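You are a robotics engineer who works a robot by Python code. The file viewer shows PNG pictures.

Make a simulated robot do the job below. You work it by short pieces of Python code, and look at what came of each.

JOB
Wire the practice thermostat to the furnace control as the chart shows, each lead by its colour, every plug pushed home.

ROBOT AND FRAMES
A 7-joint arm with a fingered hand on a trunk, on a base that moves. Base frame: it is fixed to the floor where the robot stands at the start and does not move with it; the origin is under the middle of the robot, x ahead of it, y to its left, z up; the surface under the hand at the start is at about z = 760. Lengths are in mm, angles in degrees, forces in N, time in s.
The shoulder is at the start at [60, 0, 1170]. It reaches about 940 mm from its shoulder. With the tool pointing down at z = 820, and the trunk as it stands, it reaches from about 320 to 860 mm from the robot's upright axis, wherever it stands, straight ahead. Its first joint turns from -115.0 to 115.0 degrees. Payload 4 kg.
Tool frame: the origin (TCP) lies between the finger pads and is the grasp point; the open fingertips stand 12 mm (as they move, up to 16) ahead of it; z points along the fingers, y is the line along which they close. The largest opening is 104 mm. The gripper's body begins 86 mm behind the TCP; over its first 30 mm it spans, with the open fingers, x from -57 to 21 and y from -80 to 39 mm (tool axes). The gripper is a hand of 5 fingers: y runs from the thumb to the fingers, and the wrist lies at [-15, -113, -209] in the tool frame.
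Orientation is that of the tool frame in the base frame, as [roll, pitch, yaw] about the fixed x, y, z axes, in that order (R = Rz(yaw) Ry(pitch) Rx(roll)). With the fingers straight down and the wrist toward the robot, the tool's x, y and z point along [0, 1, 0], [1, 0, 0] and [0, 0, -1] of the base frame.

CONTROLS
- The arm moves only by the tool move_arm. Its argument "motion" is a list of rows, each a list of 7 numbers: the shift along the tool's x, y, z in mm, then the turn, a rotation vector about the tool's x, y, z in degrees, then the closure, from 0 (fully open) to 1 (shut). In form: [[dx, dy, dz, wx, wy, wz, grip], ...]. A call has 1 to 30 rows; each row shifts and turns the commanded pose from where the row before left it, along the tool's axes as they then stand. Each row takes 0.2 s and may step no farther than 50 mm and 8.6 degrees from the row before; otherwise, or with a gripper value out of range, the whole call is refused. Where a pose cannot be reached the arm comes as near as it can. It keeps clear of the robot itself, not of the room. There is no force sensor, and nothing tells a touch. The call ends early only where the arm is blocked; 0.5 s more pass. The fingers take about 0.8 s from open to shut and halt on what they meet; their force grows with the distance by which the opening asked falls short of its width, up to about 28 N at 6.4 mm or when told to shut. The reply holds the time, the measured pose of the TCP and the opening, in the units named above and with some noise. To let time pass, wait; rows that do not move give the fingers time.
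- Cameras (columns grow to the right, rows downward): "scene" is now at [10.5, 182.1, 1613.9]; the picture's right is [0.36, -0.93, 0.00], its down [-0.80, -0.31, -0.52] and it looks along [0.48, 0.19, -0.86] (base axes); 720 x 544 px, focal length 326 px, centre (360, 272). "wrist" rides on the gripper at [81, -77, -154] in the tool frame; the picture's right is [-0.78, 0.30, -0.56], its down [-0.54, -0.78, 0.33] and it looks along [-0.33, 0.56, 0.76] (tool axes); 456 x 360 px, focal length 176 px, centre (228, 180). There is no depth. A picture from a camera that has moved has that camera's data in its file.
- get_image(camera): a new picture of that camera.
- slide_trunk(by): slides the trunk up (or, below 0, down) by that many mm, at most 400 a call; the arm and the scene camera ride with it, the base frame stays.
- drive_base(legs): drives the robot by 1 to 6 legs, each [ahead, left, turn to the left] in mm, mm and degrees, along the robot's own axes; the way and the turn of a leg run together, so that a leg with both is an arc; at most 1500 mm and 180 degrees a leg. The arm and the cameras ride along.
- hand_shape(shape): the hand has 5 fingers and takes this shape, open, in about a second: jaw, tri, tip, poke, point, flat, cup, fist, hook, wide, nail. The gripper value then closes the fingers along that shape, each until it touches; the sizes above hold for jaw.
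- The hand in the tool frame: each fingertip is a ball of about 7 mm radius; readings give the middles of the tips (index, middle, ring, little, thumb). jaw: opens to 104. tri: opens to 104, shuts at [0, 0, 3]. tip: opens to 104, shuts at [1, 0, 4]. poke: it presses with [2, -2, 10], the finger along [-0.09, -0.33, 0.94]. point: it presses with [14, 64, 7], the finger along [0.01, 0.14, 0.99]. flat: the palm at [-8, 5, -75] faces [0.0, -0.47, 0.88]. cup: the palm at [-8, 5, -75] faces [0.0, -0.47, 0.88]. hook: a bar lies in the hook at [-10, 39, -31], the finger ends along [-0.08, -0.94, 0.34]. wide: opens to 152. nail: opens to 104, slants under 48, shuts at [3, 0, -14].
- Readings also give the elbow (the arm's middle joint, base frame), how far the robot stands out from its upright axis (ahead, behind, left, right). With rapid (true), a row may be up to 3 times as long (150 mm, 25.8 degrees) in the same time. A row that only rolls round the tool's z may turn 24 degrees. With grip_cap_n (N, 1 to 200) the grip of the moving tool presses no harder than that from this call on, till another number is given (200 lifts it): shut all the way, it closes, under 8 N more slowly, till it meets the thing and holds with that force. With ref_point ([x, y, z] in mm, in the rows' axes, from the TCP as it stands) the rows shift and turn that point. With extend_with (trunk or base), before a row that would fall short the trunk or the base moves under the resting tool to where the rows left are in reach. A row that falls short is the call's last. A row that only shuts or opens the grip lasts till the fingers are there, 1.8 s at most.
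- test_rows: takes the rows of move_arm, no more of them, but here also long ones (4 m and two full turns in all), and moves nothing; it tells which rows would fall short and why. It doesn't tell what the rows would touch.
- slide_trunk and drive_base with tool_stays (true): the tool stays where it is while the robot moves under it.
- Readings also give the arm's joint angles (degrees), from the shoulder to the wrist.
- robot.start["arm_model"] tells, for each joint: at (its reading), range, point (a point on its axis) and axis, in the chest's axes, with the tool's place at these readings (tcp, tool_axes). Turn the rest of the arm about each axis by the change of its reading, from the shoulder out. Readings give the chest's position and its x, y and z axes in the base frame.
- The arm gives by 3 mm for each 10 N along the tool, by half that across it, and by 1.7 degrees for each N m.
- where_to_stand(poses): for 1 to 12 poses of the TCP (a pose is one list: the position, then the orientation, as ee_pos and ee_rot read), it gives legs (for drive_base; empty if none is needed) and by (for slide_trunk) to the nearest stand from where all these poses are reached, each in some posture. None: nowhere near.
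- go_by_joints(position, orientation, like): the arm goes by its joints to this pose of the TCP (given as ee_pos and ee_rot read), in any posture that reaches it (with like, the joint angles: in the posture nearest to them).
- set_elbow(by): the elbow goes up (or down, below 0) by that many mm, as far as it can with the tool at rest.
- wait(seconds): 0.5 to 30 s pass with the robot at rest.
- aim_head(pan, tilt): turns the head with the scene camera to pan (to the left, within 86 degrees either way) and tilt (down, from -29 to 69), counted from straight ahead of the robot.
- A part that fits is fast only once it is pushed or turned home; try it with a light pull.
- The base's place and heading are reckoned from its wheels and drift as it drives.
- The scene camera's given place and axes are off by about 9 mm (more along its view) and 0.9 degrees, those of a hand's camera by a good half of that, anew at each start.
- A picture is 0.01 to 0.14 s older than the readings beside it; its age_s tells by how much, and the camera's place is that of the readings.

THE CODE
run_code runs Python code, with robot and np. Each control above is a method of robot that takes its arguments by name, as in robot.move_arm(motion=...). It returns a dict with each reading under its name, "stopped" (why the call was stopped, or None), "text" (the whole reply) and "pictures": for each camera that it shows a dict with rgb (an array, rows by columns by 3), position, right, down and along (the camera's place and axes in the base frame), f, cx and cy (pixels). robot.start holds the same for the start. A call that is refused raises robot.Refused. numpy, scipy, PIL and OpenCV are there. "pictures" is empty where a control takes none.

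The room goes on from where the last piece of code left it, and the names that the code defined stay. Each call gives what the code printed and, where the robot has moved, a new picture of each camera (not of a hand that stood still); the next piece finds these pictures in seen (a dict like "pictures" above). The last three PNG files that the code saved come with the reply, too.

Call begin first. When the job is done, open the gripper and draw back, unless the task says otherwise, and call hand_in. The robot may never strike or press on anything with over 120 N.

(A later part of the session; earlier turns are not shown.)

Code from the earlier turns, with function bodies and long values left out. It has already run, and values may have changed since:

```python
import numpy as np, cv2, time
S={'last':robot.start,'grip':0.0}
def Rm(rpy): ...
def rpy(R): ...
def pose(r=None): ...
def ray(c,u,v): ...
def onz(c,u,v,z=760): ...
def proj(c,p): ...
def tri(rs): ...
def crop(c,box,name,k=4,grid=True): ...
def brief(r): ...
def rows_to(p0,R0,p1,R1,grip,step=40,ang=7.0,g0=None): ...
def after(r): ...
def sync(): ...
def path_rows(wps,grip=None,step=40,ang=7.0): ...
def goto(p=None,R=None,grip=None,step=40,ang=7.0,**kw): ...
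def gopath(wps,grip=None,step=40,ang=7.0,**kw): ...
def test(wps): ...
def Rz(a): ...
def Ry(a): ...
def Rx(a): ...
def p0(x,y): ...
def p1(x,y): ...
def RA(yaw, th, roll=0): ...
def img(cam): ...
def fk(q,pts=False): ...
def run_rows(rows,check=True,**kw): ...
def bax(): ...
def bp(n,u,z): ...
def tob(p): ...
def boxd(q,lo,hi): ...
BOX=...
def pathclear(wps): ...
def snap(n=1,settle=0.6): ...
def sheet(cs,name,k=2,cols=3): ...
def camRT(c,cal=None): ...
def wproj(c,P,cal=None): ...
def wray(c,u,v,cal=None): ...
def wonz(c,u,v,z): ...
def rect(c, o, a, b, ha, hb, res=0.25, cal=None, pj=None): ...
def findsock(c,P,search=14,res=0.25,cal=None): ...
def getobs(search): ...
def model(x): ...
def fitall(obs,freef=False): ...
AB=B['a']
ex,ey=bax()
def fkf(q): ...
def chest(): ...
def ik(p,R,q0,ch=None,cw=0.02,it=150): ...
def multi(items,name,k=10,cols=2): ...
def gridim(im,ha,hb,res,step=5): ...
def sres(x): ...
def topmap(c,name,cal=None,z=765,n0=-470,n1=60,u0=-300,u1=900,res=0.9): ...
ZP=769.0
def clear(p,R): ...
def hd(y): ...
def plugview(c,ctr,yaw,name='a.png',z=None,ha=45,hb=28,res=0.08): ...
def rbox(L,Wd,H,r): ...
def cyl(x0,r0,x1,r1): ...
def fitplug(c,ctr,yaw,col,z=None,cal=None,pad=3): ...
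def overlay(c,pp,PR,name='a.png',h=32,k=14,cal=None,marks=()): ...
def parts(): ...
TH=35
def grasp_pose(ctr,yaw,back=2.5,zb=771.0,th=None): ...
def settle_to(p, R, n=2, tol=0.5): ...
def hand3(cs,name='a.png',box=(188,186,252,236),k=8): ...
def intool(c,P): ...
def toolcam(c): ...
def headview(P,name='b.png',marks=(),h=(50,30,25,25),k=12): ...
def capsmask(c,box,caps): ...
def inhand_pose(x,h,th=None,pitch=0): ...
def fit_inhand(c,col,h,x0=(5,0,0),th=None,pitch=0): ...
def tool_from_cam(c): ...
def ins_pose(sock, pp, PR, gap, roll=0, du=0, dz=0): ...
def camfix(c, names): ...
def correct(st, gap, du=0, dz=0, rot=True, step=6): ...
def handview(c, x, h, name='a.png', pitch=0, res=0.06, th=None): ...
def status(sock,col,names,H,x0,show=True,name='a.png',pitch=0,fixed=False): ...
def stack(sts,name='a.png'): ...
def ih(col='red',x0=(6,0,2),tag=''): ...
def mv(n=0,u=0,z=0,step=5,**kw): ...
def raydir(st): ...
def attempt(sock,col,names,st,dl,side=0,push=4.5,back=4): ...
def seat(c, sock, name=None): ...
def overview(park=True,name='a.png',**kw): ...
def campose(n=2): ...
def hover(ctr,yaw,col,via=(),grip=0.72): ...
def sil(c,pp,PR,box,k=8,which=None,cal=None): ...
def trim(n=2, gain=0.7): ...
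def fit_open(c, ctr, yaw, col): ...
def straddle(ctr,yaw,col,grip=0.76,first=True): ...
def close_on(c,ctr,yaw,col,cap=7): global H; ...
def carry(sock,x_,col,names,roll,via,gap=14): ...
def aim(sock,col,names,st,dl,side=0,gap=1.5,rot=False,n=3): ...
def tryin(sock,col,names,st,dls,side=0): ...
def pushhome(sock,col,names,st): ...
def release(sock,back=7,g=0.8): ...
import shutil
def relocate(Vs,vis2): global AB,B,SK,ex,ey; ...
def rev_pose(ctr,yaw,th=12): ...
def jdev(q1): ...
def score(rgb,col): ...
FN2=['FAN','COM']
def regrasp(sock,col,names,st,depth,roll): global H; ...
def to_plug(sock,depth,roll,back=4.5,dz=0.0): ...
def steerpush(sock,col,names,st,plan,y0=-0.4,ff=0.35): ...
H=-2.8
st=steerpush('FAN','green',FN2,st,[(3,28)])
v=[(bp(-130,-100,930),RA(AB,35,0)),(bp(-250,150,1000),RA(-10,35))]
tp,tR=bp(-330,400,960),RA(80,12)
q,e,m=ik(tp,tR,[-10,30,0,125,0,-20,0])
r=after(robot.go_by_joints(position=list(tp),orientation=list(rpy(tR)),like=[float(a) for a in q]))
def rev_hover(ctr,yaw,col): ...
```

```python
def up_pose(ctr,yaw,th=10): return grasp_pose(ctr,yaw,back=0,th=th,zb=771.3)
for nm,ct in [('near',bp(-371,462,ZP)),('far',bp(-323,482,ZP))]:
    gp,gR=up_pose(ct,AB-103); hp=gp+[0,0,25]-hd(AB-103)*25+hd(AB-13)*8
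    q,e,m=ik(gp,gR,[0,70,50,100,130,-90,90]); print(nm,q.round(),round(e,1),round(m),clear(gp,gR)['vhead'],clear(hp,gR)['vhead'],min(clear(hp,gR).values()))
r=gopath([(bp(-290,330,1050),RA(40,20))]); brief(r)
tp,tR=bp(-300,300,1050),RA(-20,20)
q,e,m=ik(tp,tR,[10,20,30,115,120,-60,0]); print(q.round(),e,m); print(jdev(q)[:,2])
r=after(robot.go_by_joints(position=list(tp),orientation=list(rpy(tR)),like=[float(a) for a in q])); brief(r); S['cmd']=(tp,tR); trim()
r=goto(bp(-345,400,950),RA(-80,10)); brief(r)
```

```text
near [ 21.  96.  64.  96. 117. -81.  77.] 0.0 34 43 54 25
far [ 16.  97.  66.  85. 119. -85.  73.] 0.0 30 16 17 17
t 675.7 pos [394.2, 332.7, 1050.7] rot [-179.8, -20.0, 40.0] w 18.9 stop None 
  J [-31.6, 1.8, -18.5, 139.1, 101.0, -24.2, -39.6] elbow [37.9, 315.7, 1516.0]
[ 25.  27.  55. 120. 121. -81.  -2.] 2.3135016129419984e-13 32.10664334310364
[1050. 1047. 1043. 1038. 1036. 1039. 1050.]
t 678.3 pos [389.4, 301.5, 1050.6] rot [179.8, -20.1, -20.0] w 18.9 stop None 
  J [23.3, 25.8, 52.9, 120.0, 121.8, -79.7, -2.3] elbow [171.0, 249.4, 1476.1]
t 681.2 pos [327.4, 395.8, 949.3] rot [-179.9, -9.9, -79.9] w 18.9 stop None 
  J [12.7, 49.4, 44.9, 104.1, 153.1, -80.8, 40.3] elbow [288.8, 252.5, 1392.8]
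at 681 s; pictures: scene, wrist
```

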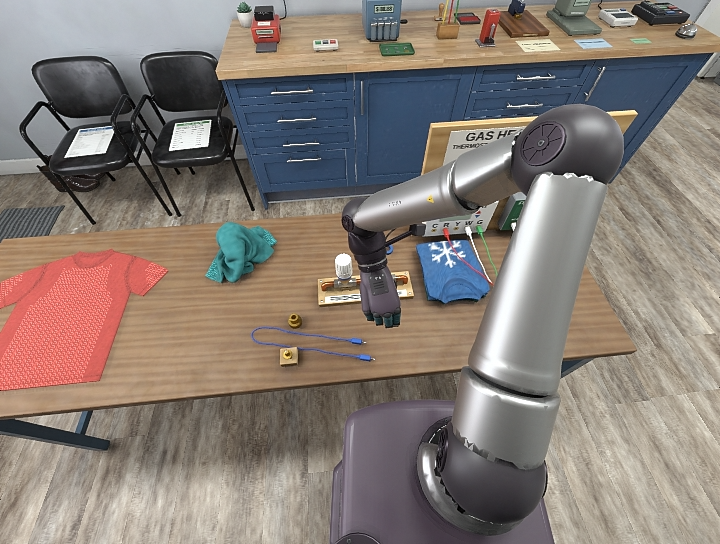

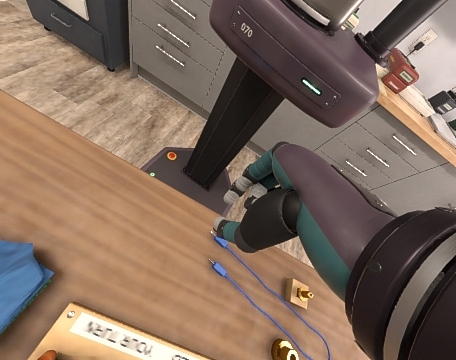

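```python
r=after(robot.set_elbow(by=-70)); brief(r); trim()
def up_pose(ctr,yaw,th=10,roll=0):
    R=RA(yaw,th,roll); return np.array([ctr[0],ctr[1],771.3+abs(roll)*0.22])-R@np.array([0.5,0,3.5]),R
def up_take(ctr,yaw,col,th=10,roll=0):
    gp,gR=up_pose(ctr,yaw,th,roll); hp=gp+[0,0,25]-hd(yaw)*20+hd(yaw+90)*6
    v=[(hp+[0,0,70],gR),(hp,gR)]; t=test(v+[(gp,gR)])['text'].split('\n')[0]; pc=pathclear(v); print(pc,clear(gp,gR),t); assert t.startswith('every') and min(pc.values())>15
    r=gopath(v,grip=0.76,step=20); brief(r); trim(); c=snap(3)
    c2,y2,sc=fitplug(c,ctr,yaw,col); print(tob(c2),y2,sc); overlay(c,c2,Rz(y2),k=7,name='b.png'); assert sc>0.8 and abs(y2-yaw)<12
    gp,gR=up_pose(c2,y2,th,roll)
    gopath([(gp+[0,0,22],gR),(gp+[0,0,6],gR)],grip=0.77,step=12); trim()
    goto(gp,gR,step=3); run_rows([[0,0,0,0,0,0,1.0]],grip_cap_n=10); snap(1,0.6)
    goto(gp+[0,0,22],step=6); c=snap(2); print('w',S['last']['width']); hand3([c],'a.png'); assert S['last']['width']>4
    return gp,gR
gp,gR=up_take(bp(-371,462,ZP),AB-103,'blue')
v=[(bp(-372,380,800),RA(AB-95,10)),(bp(-368,150,800),RA(AB-90,10)),(bp(-366,-20,800),RA(AB-85,10))]
t=test(v)['text'].split('\n')[0]; print(t,pathclear(v)); assert t.startswith('every')
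r=gopath(v,step=14); brief(r)
```

```text
t 682.4 pos [330.2, 395.5, 949.5] rot [180.0, -9.9, -79.9] w 18.9 stop None 
  J [24.6, 63.5, 65.0, 104.1, 138.5, -90.6, 54.4] elbow [312.7, 180.8, 1321.1]
{'board': 268, 'units': 307, 'shirt': 205, 'cap': 478, 'valve': 113, 'vhead': 55, 'cloth': 225, 'pipe': 104, 'brass': 77, 'table': 25} {'board': 293, 'units': 298, 'shirt': 178, 'cap': 458, 'valve': 113, 'vhead': 43, 'cloth': 234, 'pipe': 96, 'brass': 94, 'table': 0} every row is in reach
t 685.4 pos [307.0, 474.7, 800.8] rot [179.9, -10.0, -96.4] w 22.9 stop None 
  J [12.0, 81.7, 53.5, 95.3, 134.7, -71.4, 69.4] elbow [369.5, 238.2, 1214.6]
[-372.26  462.17  769.  ] -99.03002292521239 0.9169975761143255
w 9.2
every row is in reach {'board': 227, 'units': 209, 'shirt': 81, 'cap': 190, 'valve': 122, 'vhead': 60, 'cloth': 255, 'pipe': 110, 'brass': 108, 'table': 22}
t 702.0 pos [357.3, -23.1, 800.7] rot [-180.0, -9.9, -78.5] w 9.6 stop None 
  J [55.0, 73.6, 35.7, 82.6, 111.3, -79.1, 2.1] elbow [222.0, 34.7, 1262.0]
at 702 s; pictures: scene, wrist, b.png, a.png
```

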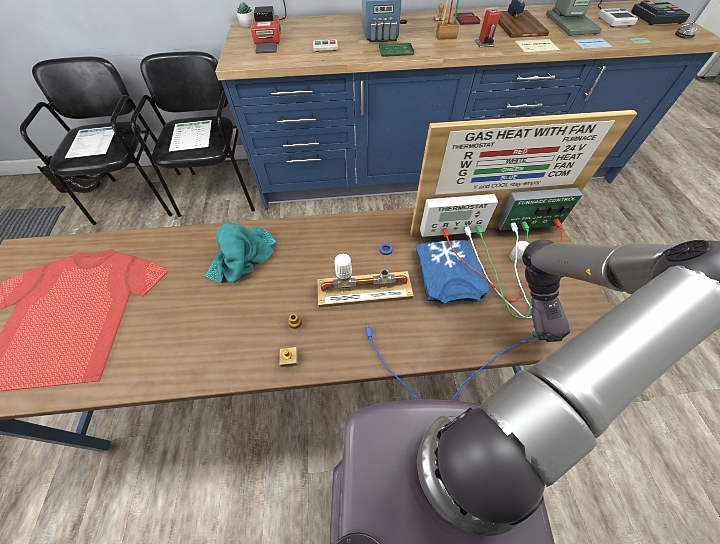

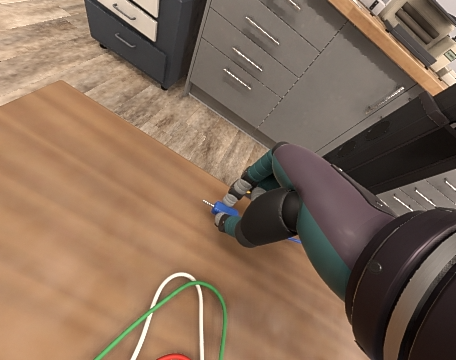

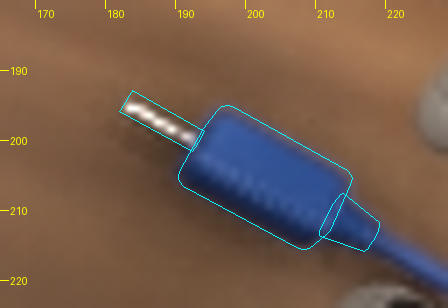

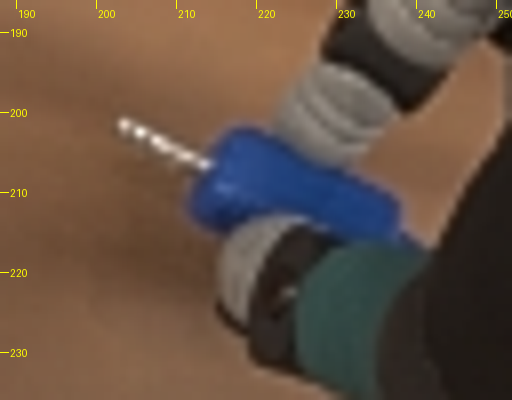

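```python
gR=S['cmd'][1]
v=[(bp(-330,-10,880),gR),(bp(-270,0,1010),gR)]
t=test(v)['text'].split('\n')[0]; print(t,pathclear(v)); assert t.startswith('every')
r=gopath(v,step=10); brief(r); robot.wait(seconds=1); s=overview(u1=800,res=0.9)
```

```text
every row is in reach {'board': 140, 'units': 209, 'shirt': 114, 'cap': 192, 'valve': 288, 'vhead': 399, 'cloth': 648, 'pipe': 272, 'brass': 566, 'table': 38}
t 707.4 pos [450.6, 6.5, 1008.9] rot [-180.0, -10.0, -78.5] w 10.6 stop None 
  J [47.8, 57.6, 44.5, 70.7, 123.6, -101.5, -8.4] elbow [228.4, 91.8, 1349.6]
at 708 s; pictures: scene, wrist, a.png
```

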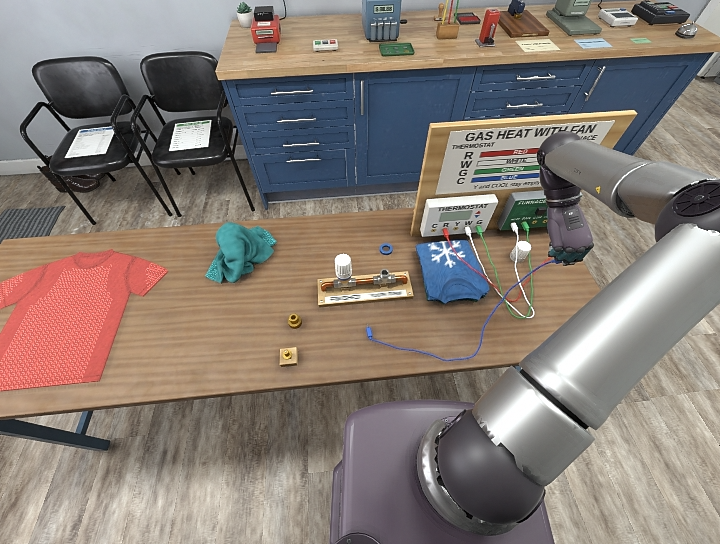

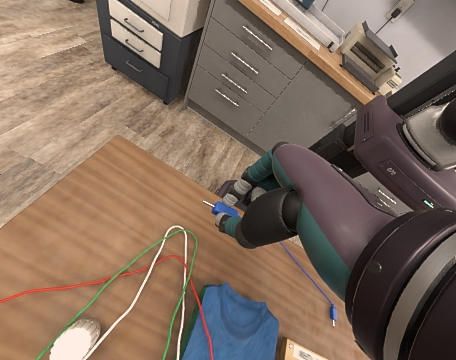

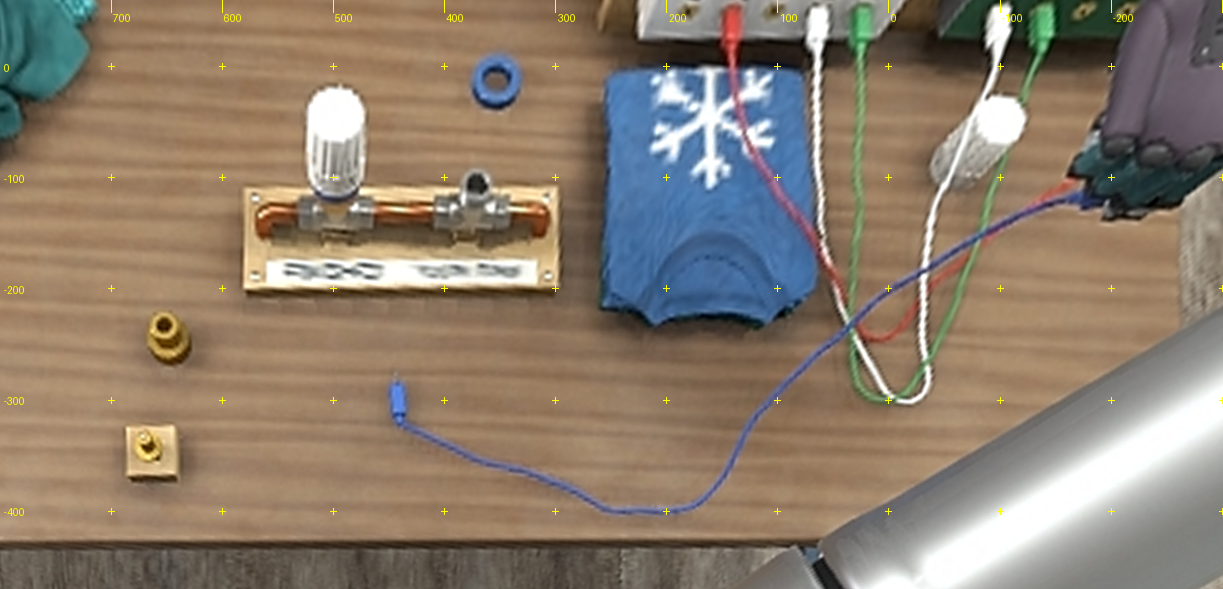

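```python
gR=RA(AB-70,10)
v=[(bp(-255,-80,920),gR),(bp(-262,-160,810),gR),(bp(-264,-166,783),gR)]
t=test(v)['text'].split('\n')[0]; print(t,pathclear(v)); assert t.startswith('every')
r=gopath(v,step=10); trim(); r=goto(S['cmd'][0]*[1,1,0]+[0,0,775.5],step=3); brief(r)
run_rows([[0,0,0,0,0,0,0.74]]); robot.wait(seconds=0.5); r=goto(S['cmd'][0]+[0,0,30],step=8)
r=gopath([(bp(-270,-170,950),RA(-40,25))]); c=snap(2); s=overview(u1=800,res=0.9)
```

```text
every row is in reach {'board': 135, 'units': 128, 'shirt': 174, 'cap': 103, 'valve': 363, 'vhead': 449, 'cloth': 683, 'pipe': 342, 'brass': 615, 'table': 8}
t 716.5 pos [476.0, -157.7, 776.4] rot [179.9, -10.1, -63.4] w 10.2 stop None 
  J [45.5, 91.6, 34.6, 35.1, 105.2, -81.4, -35.0] elbow [269.4, 57.8, 1153.5]
at 722 s; pictures: scene, wrist, a.png
```

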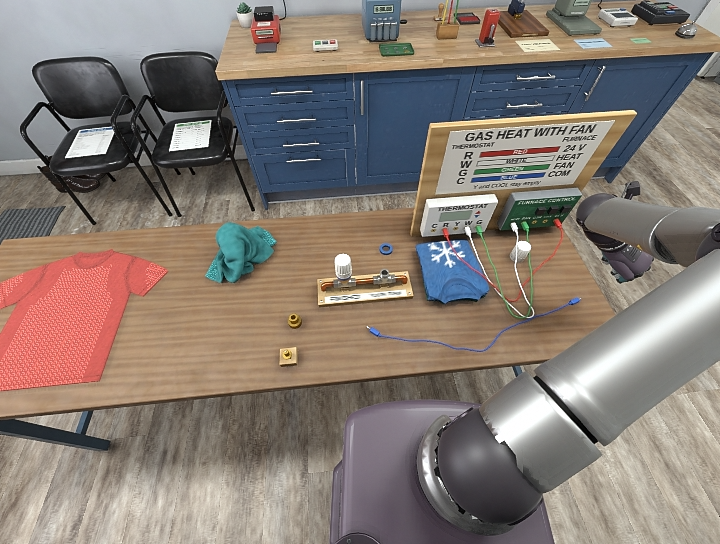

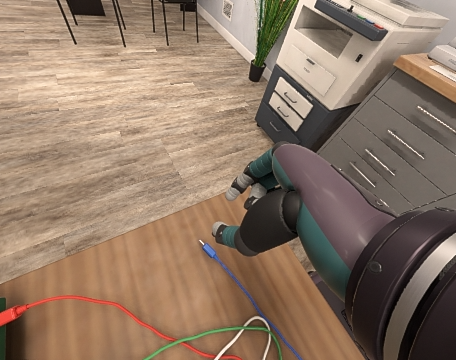

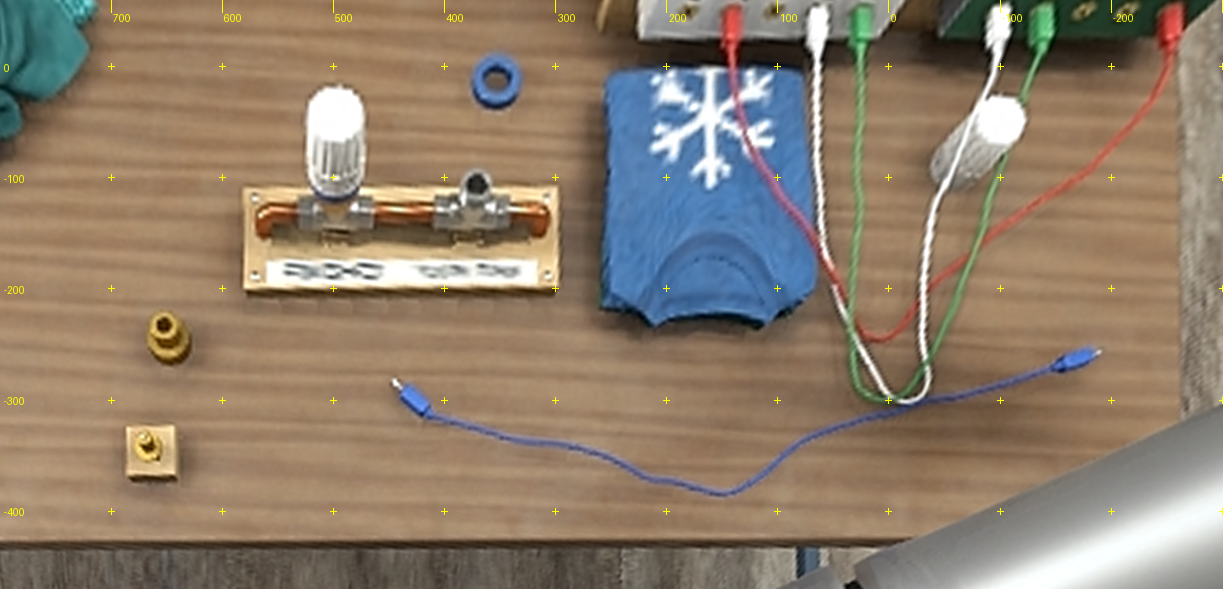

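```python
ctr=bp(-298,428,ZP); yaw=AB+43
gp,gR=grasp_pose(ctr,yaw); hp=gp+[0,0,22]-hd(yaw)*28+hd(yaw+90)*8
r=gopath([(bp(-260,100,980),RA(0,30)),(bp(-250,330,950),RA(30,35))]); brief(r); print(r['chest position'])
print(test([(hp+[0,0,50],gR),(hp,gR),(gp,gR)])['text'])
print(test([(gp+[0,0,50],gR),(gp,gR)])['text'])
print(robot.where_to_stand(poses=[[float(a) for a in list(P_)+list(rpy(gR))] for P_ in (hp,gp,hp+[0,0,50])])['text'])
```

```text
t 725.6 pos [434.7, 338.5, 952.6] rot [-179.8, -35.1, 30.1] w 27.3 stop None 
  J [34.8, 47.9, 52.1, 138.9, 47.4, -66.5, 11.2] elbow [241.9, 162.0, 1397.7]
[-29.4, 311.1, 1163.7]
every row is in reach
fingertips at the last pose, as now bent (base frame): [[390.0, 414.0, 772.0], [347.0, 401.0, 809.0], [333.0, 390.0, 806.0], [323.0, 382.0, 805.0], [357.0, 441.0, 773.0]]
every row is in reach
fingertips at the last pose, as now bent (base frame): [[390.0, 414.0, 772.0], [347.0, 401.0, 809.0], [333.0, 390.0, 806.0], [323.0, 382.0, 805.0], [357.0, 441.0, 773.0]]
legs: []
by: 0.0
at 726 s; pictures: scene, wrist
```

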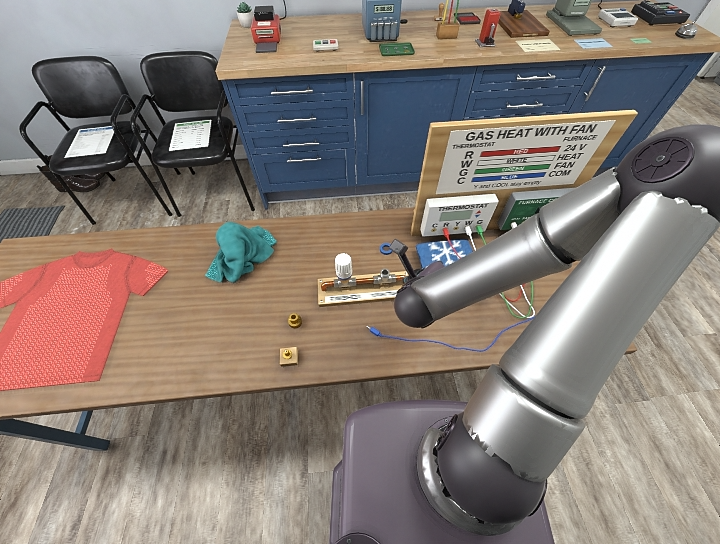

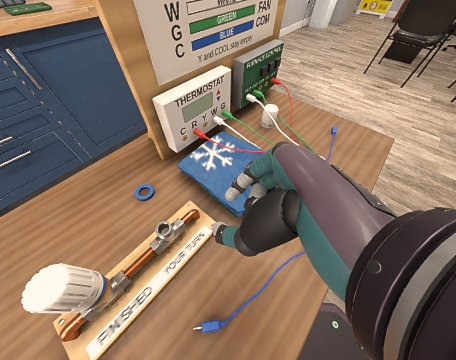

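```python
def grasp_pose(ctr,yaw,back=3.0,zb=769.8,th=None):
    R=RA(yaw,TH if th is None else th); ball=np.array([ctr[0],ctr[1],zb])-hd(yaw)*back
    return ball-R@np.array([0.5,0,3.5]),R
c,ctr,yaw=hover(ctr,yaw,'blue'); brief(S['last']); trim()
c,ctr,yaw=straddle(ctr,yaw,'blue')
```

```text
{'board': 268, 'units': 248, 'shirt': 119, 'cap': 379, 'valve': 102, 'vhead': 140, 'cloth': 366, 'pipe': 107, 'brass': 188, 'table': 20}
every row is in reach
plug [370.89 429.03 769.  ] [-302.06  428.49  769.  ] 53.5 0.93
t 731.1 pos [348.1, 409.0, 796.7] rot [-179.8, -34.8, 49.2] w 29.2 stop None 
  J [-57.3, 79.7, -20.2, 135.9, 24.4, -63.6, 94.3] elbow [215.0, 600.3, 1229.3]
plug [370.51 429.31 769.  ] 54.5 0.95 hand off [-1.07  0.06  1.6 ]
at 733 s; pictures: scene, wrist, a.png
```

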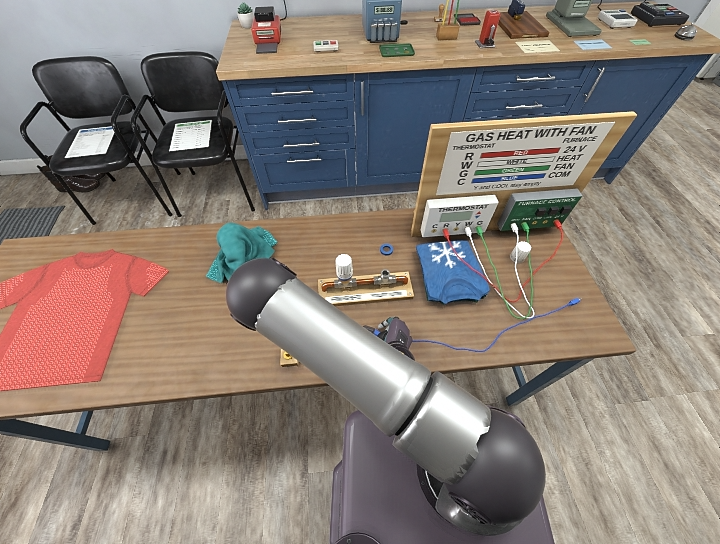

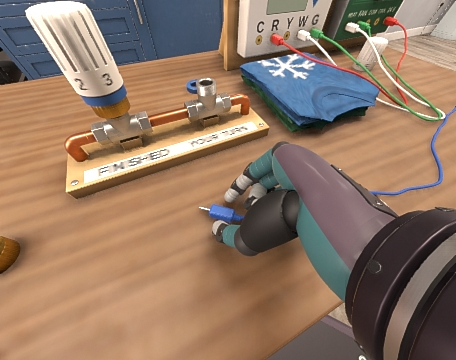

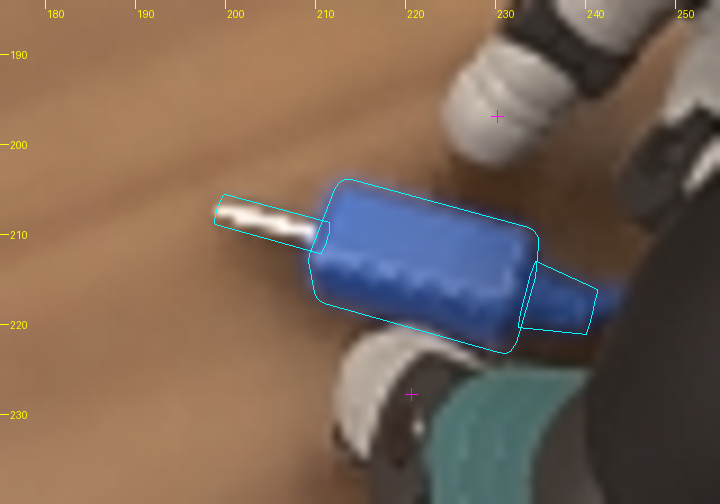

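```python
x_=close_on(c,ctr,yaw,'blue'); shutil.copy('a.png','b.png')
assert S['last']['width']>4 and abs(x_[2])<9
_score2=score
def score(rgb,col):
    if col=='blue':
        f=rgb.astype(np.float32); return np.clip((f[...,2]-f[...,1])-1.2*np.abs(f[...,1]-f[...,0]),8,32)
    return _score2(rgb,col)
CN=['C','Y']
st=carry('C',x_,'blue',CN,-15,[(bp(-270,400,880),RA(45,35)),(bp(-190,270,905),RA(20,35,-8)),(bp(-130,205,890),RA(AB,35,-15))],gap=14)
```

```text
z [771.5 772.7 771.3] H -2.85 closed [4.4  0.53 2.24] 0.97 w 7.7 [ 0.2 11.5  4. ] [  0.9 -12.1   3.7]
lifted [4.22 0.95 2.23] 0.97 w 8.4 [ 0.2 11.5  4. ] [  0.9 -12.1   3.7]
{'board': 61, 'units': 34, 'shirt': 11, 'cap': 201, 'valve': 78, 'vhead': 72, 'cloth': 317, 'pipe': 34, 'brass': 184, 'table': 44} every row is in reach
t 747.0 pos [652.2, 233.8, 828.3] rot [161.8, -34.2, 15.0] w 8.4 stop None 
  J [-51.4, 106.9, -73.3, 82.9, 51.4, 18.8, 100.5] elbow [238.3, 571.8, 1063.5]
inhand [ 5.11  0.45 -0.49] 0.88 fix [-0.38 -0.31 -0.49] 2 | tip n,u,z [-12.54  -1.87  -0.19] axis [-2.5   0.65] | w 8.4 cmd-meas [-1.04 -0.09  0.14]
at 748 s; pictures: scene, wrist, b.png, a.png
```

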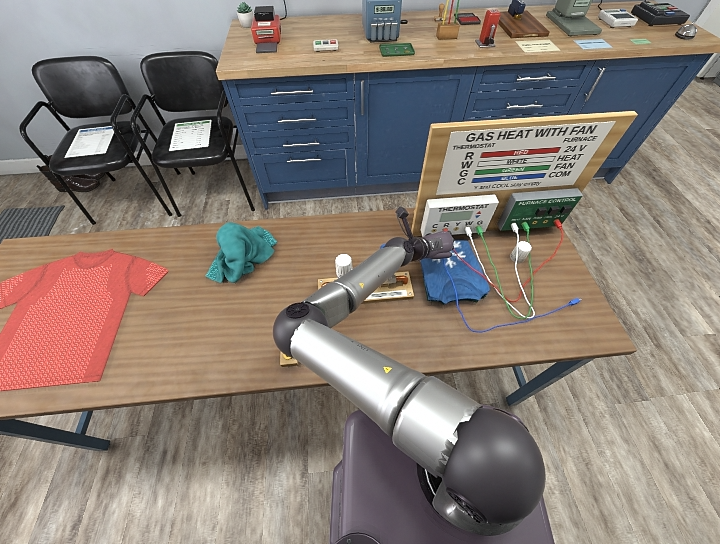

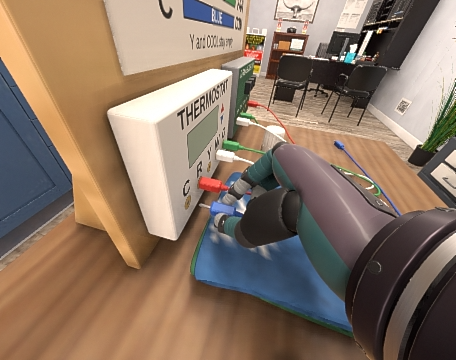

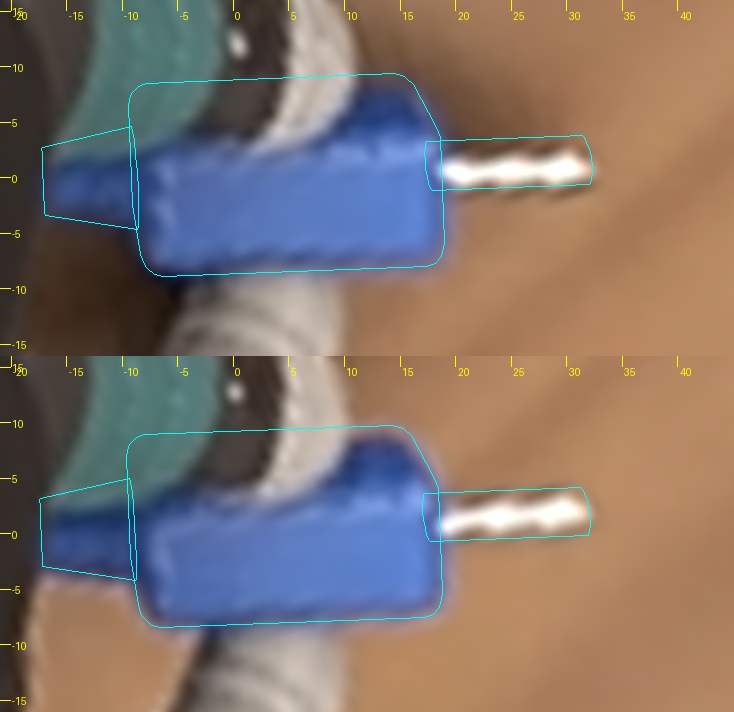

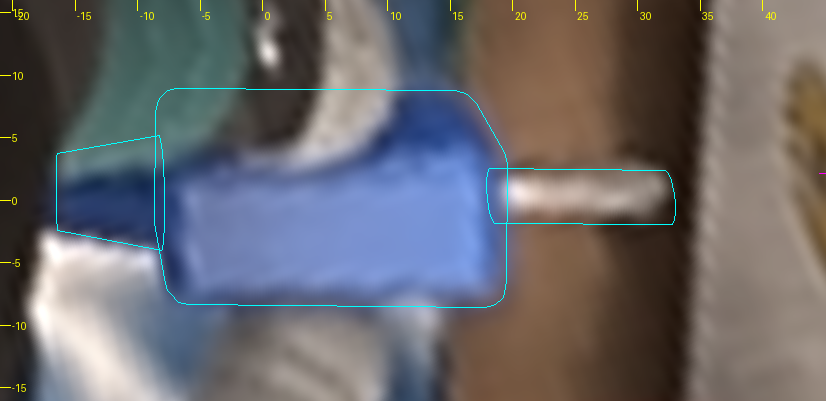

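```python
mv(-6); r=after(robot.set_elbow(by=150)); brief(r); trim()
st=status('C','blue',CN,H,st['x'],show=False)
st=aim('C','blue',CN,st,1.2,gap=8,rot=True,n=1)
st=aim('C','blue',CN,st,1.2,gap=5,rot=False,n=1)
st=tryin('C','blue',CN,st,[1.2,2.6,-0.2])
```

```text
t 750.5 pos [647.3, 234.0, 828.2] rot [161.7, -34.2, 15.1] w 8.4 stop None 
  J [-43.9, 93.0, -53.9, 82.6, -30.9, 14.6, 166.6] elbow [282.9, 550.4, 1164.9]
inhand [ 5.3   0.53 -0.42] 0.89 fix [-0.56 -0.57  0.08] 2 | tip n,u,z [-17.85  -1.45   0.94] axis [-2.31  0.65] | w 8.4 cmd-meas [-0.55 -0.02 -0.28]
inhand [ 5.15  0.35 -0.04] 0.88 fix [ 0.27 -0.64  0.99] 2 | tip n,u,z [-7.68  1.41  1.36] axis [0.37 0.36] | w 8.4 cmd-meas [-0.19 -0.81  0.45]
inhand [ 5.1   0.38 -0.43] 0.88 fix [-0.25 -0.96  0.61] 1 | tip n,u,z [-5.82  0.55  0.5 ] axis [-0.03  0.38] | w 8.4 cmd-meas [ 0.03 -1.03  0.5 ]
inhand [5.57 0.14 2.55] 0.89 fix [-0.29 -0.85  0.52] 1 | tip n,u,z [-1.65  2.52  1.63] axis [ 2.75 -0.44] | w 8.4 cmd-meas [ 0.09 -1.58 -0.64]
inhand [5.48 0.12 2.88] 0.89 fix [ 0.96 -0.49  0.53] 2 | tip n,u,z [-2.    0.05  0.72] axis [ 3.14 -0.44] | w 8.4 cmd-meas [ 1.28 -0.49 -0.41]
inhand [5.61 0.15 2.58] 0.88 fix [ 0.3  -1.04  0.95] 1 | tip n,u,z [-2.08  1.8   1.61] axis [ 2.85 -0.43] | w 8.4 cmd-meas [ 0.77 -2.11 -0.69]
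inhand [4.51 0.59 0.26] 0.91 fix [-0.03 -1.25  0.95] 1 | tip n,u,z [ 2.52 -0.74  0.6 ] axis [0.59 0.31] | w 8.4 cmd-meas [ 0.05 -0.39  0.57]
== try 1.2 depth 2.52
at 759 s; pictures: scene, wrist, a.png
```

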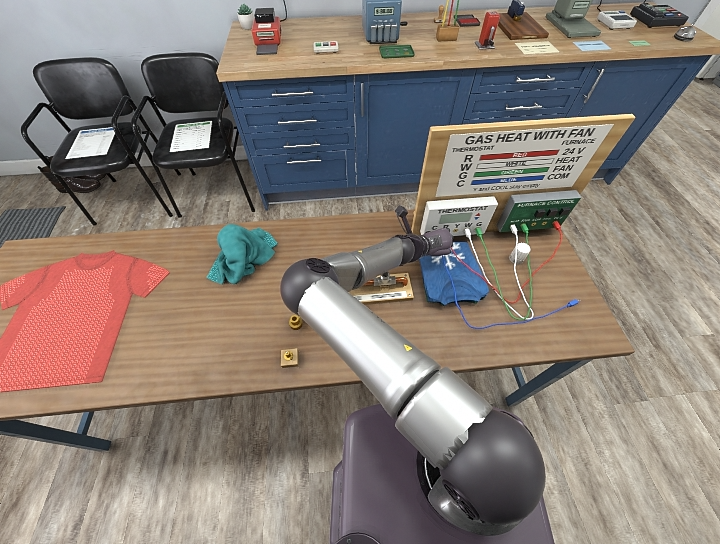

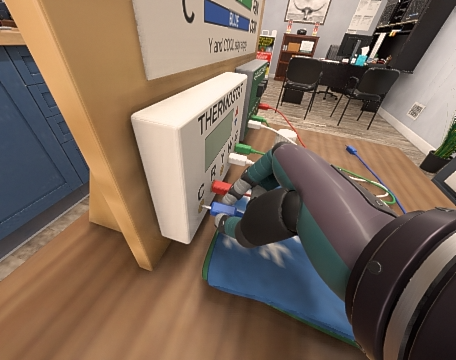

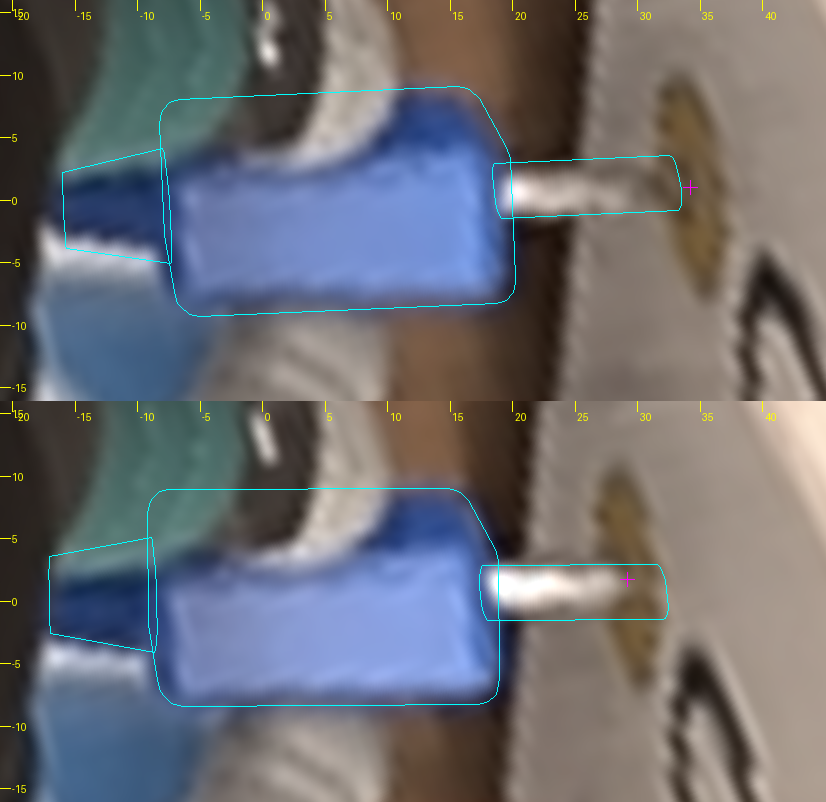

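```python
S['pushed']=np.zeros(2)
mv(2,step=1); st=status('C','blue',CN,H,st['x']); assert st['err'][0]>3
st=steerpush('C','blue',CN,st,[(3.5,14),(3,20),(3,24),(3,26),(2.5,26)],y0=0.8,ff=0.1); print(S['last']['joint angles'])
```

```text
inhand [ 3.8   0.77 -0.39] 0.9 fix [-0.18 -0.25  0.11] 1 | tip n,u,z [ 2.68 -0.41  1.69] axis [-0.08  0.45] | w 8.7 cmd-meas [ 1.14  0.13 -1.34]
Traceback (most recent call last):
  File "code116", line 3, in <module>
    mv(2,step=1); st=status('C','blue',CN,H,st['x']); assert st['err'][0]>3
                                                             ^^^^^^^^^^^^^^
AssertionError
at 761 s; pictures: scene, wrist, a.png
```

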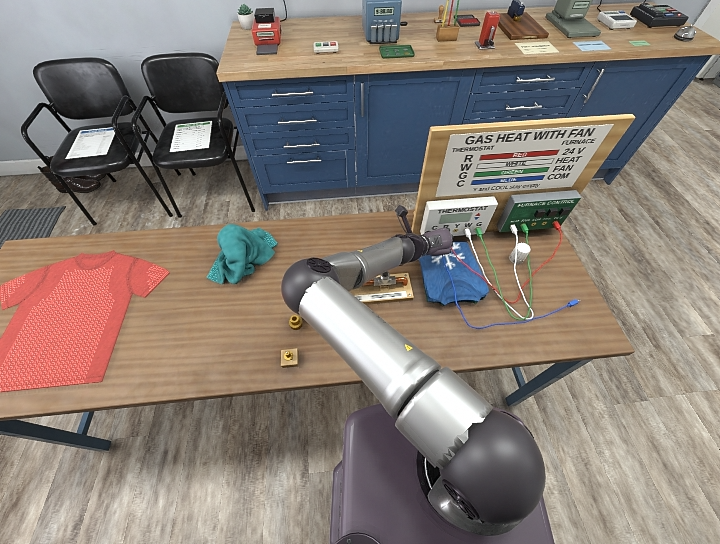

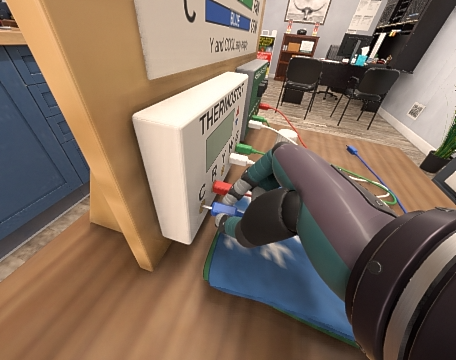

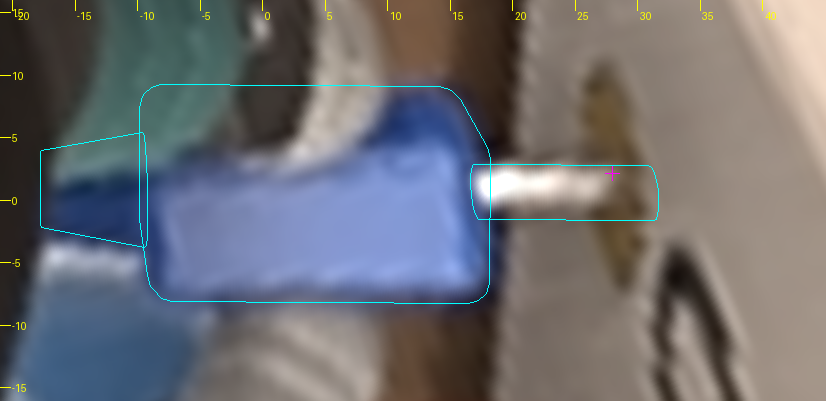

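```python
S['pushed']=np.zeros(2)
st=steerpush('C','blue',CN,st,[(2.5,14),(3,20)],y0=0.3,ff=0.1)
if st['err'][0]>5: st=steerpush('C','blue',CN,st,[(3,24),(3,26),(2.5,26)],y0=0.3,ff=0.1)
print(S['last']['joint angles'])
```

```text
inhand [3.32 0.85 1.34] 0.88 fix [-0.31 -1.3   0.86] 1 | tip n,u,z [ 3.9  -0.86 -0.43] axis [ 1.64 -0.24] | w 8.4 cmd-meas [1.66 0.59 1.16]
inhand [ 3.47  0.45 -1.48] 0.91 fix [-0.18 -0.93  0.65] 1 | tip n,u,z [ 6.36 -0.59  1.42] axis [-1.14  0.55] | w 7.3 cmd-meas [ 2.53 -0.35 -0.42]
pushed [5.5  0.84]
inhand [3.04 0.25 0.69] 0.82 fix [ 0.44  0.41 -0.14] 1 | tip n,u,z [ 7.23 -0.02  1.08] axis [ 0.81 -0.08] | w 7.2 cmd-meas [ 5.    0.95 -1.12]
inhand [ 2.01  0.64 -0.26] 0.91 fix [ 0.6  -0.3   0.47] 1 | tip n,u,z [ 7.05 -0.42  1.21] axis [-0.2  0.1] | w 6.5 cmd-meas [ 7.23  0.96 -0.66]
inhand [-0.14  1.12 -5.04] 0.82 fix [0. 0. 0.] 0 | tip n,u,z [ 5.76 -1.13  2.19] axis [-4.94  1.48] | w 7.0 cmd-meas [ 8.21  0.33 -1.58]
shifts
pushed [14.    1.26]
[-41.8, 94.2, -57.0, 77.0, -17.4, 15.1, 151.5]
at 770 s; pictures: scene, wrist, a.png
```

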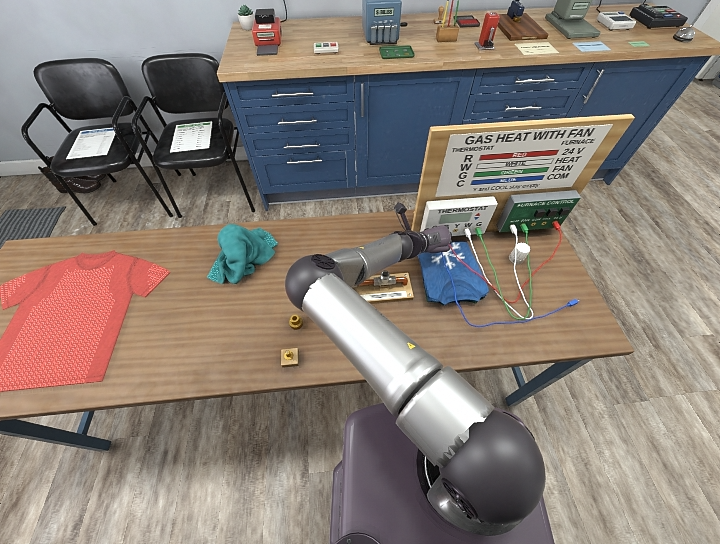

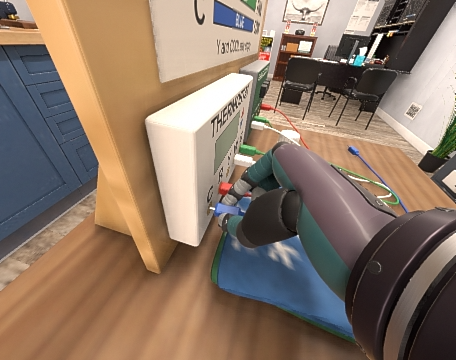

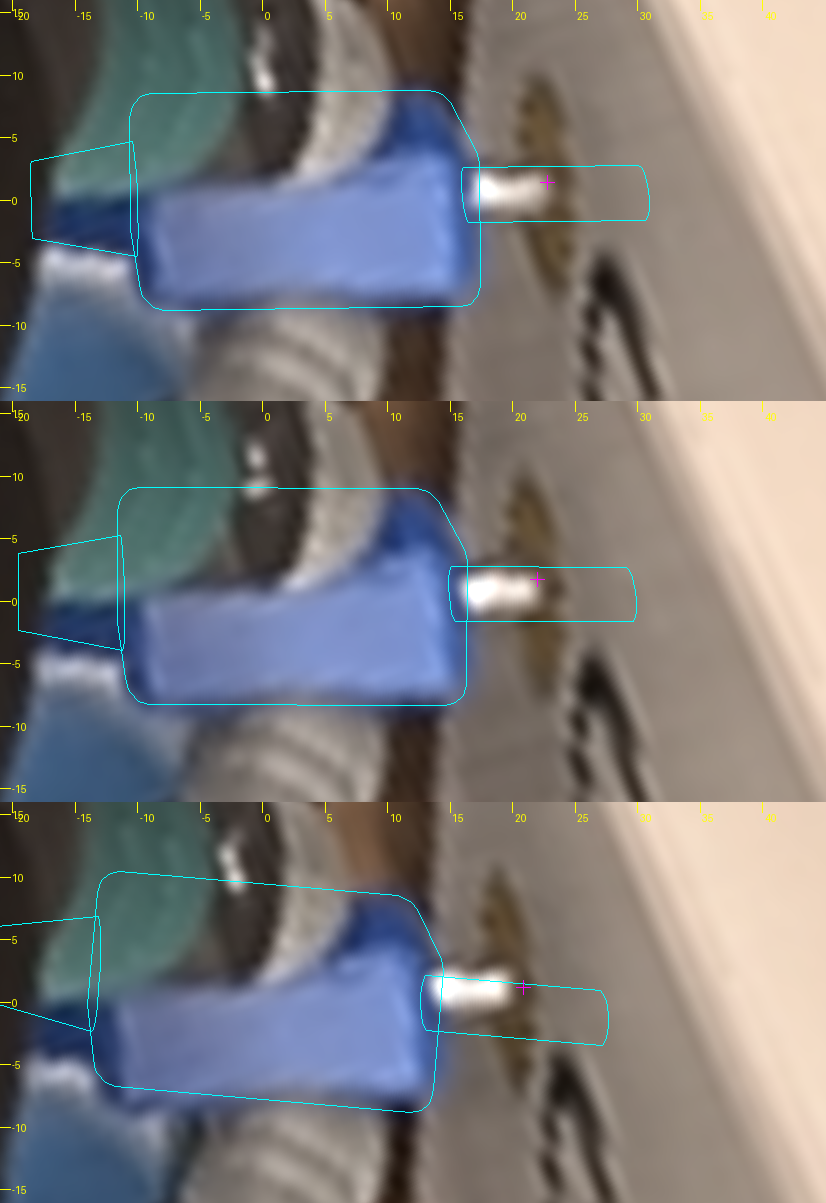

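```python
mv(-9,-0.8,step=2,check=False); s1=status('C','blue',CN,H,(2,0.5,1),show=False)
run_rows([[0,0,0,0,0,0,0.83]],check=False); robot.wait(seconds=0.5)
s2=status('C','blue',CN,H,s1['x'],show=False)
want,Rt=to_plug('C',7.6,-15,back=4.5,dz=0.6); e=want-(s2['p']+s2['d']); print('shift',e@ex,e@ey,e[2])
goto(S['cmd'][0]+e,Rt@s2['R'].T@S['cmd'][1],step=3); H=-2.9
s0=status('C','blue',CN,H,(6.5,0.5,0),show=False); stack([s1,s2,s0]); brief(S['last'])
```

```text
inhand [1.98 0.51 0.18] 0.84 fix [-0.23  0.26 -0.3 ] 1 | tip n,u,z [7.3  0.42 1.84] axis [0.56 0.34] | w 6.4 cmd-meas [-0.29  0.33 -1.89]
inhand [2.58 0.91 1.2 ] 0.9 fix [ 0.11 -0.75  0.63] 1 | tip n,u,z [7.9  0.32 0.65] axis [ 1.57 -0.03] | w 15.3 cmd-meas [-0.09  0.26 -0.06]
shift -4.63713248657881 0.48377773456837 -0.340286178979909
inhand [ 7.62 -0.44  0.71] 0.93 fix [ 0.13 -0.6   0.52] 1 | tip n,u,z [ 7.81 -0.76 -0.61] axis [ 0.51 -0.37] | w 15.3 cmd-meas [0.43 0.11 0.84]
t 775.4 pos [670.4, 237.2, 827.7] rot [162.3, -33.4, 16.4] w 15.3 stop None 
  J [-42.7, 93.8, -56.9, 79.2, -17.0, 13.7, 151.5] elbow [285.6, 544.8, 1149.8]
at 775 s; pictures: scene, wrist, a.png
```

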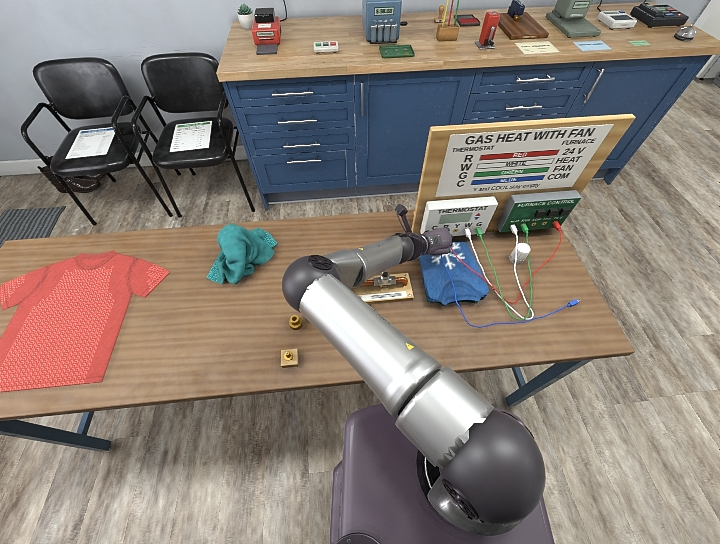

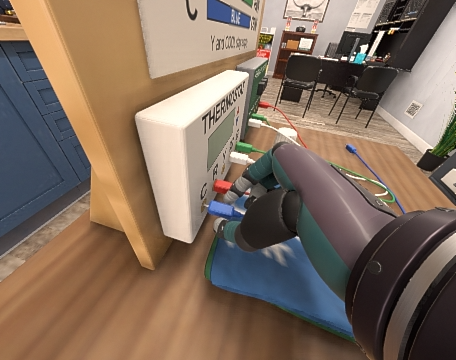

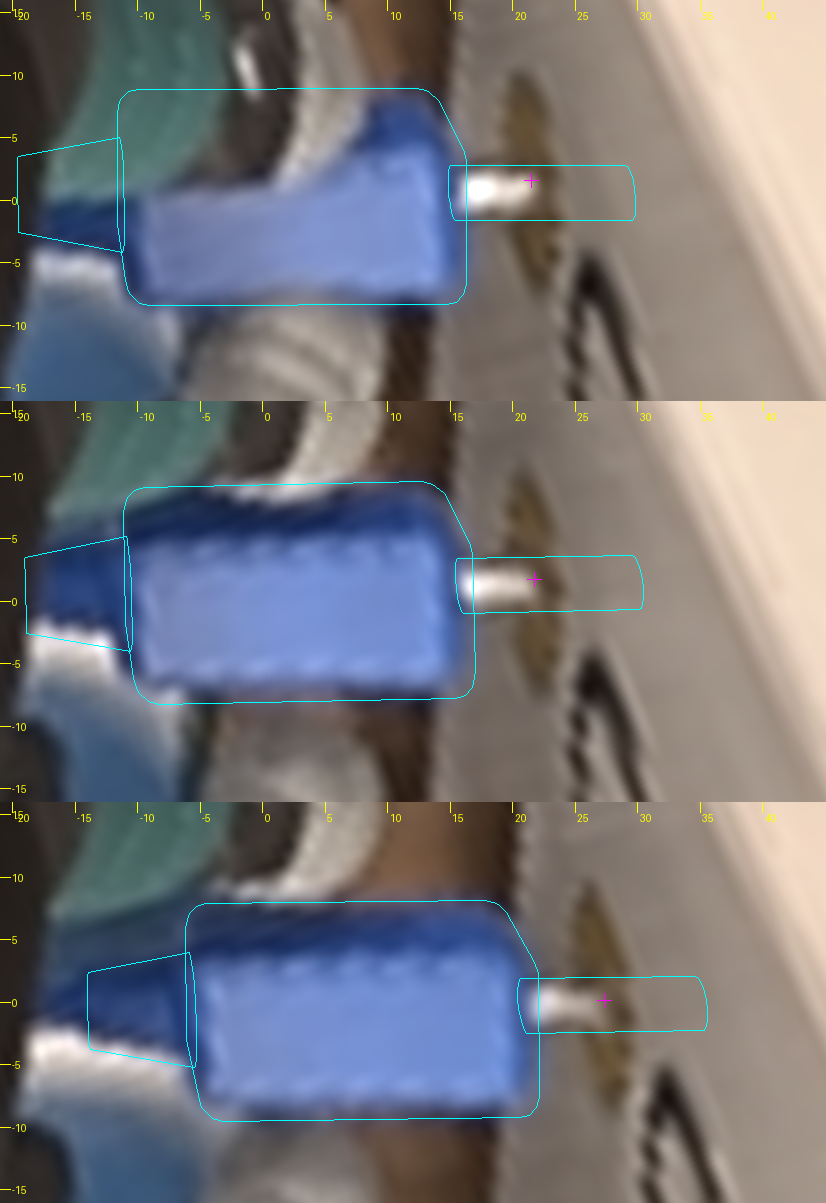

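```python
run_rows([[0,0,0,0,0,0,1.0]],grip_cap_n=8,check=False); st=status('C','blue',CN,H,s0['x'],show=False); sts=[st]
S['pushed']=np.zeros(2)
for d,du,cap in [(2.5,0.6,20),(2.5,0.7,26)]:
    run_rows([[0,0,0,0,0,0,1.0]],grip_cap_n=cap,check=False); mv(d,du,step=1.3,check=False); S['pushed']+=[d,du]
    st=status('C','blue',CN,H,st['x'],show=False); sts.append(st)
stack(sts)
```

```text
inhand [ 7.75  0.19 -1.37] 0.9 fix [ 0.2  -0.55  0.52] 1 | tip n,u,z [ 7.92 -0.87 -0.71] axis [-1.51  0.16] | w 6.2 cmd-meas [ 0.52 -0.09  1.04]
inhand [ 7.12 -0.16  0.42] 0.91 fix [-0.44 -0.29  0.04] 1 | tip n,u,z [ 7.53 -0.88  0.42] axis [ 0.19 -0.42] | w 5.5 cmd-meas [ 2.18  1.34 -0.77]
inhand [ 6.5  -0.11 -0.69] 0.9 fix [-0.25  0.11 -0.19] 1 | tip n,u,z [ 8.05 -0.65  0.88] axis [-1.07 -0.17] | w 4.9 cmd-meas [ 3.76  1.59 -1.35]
at 782 s; pictures: scene, wrist, a.png
```

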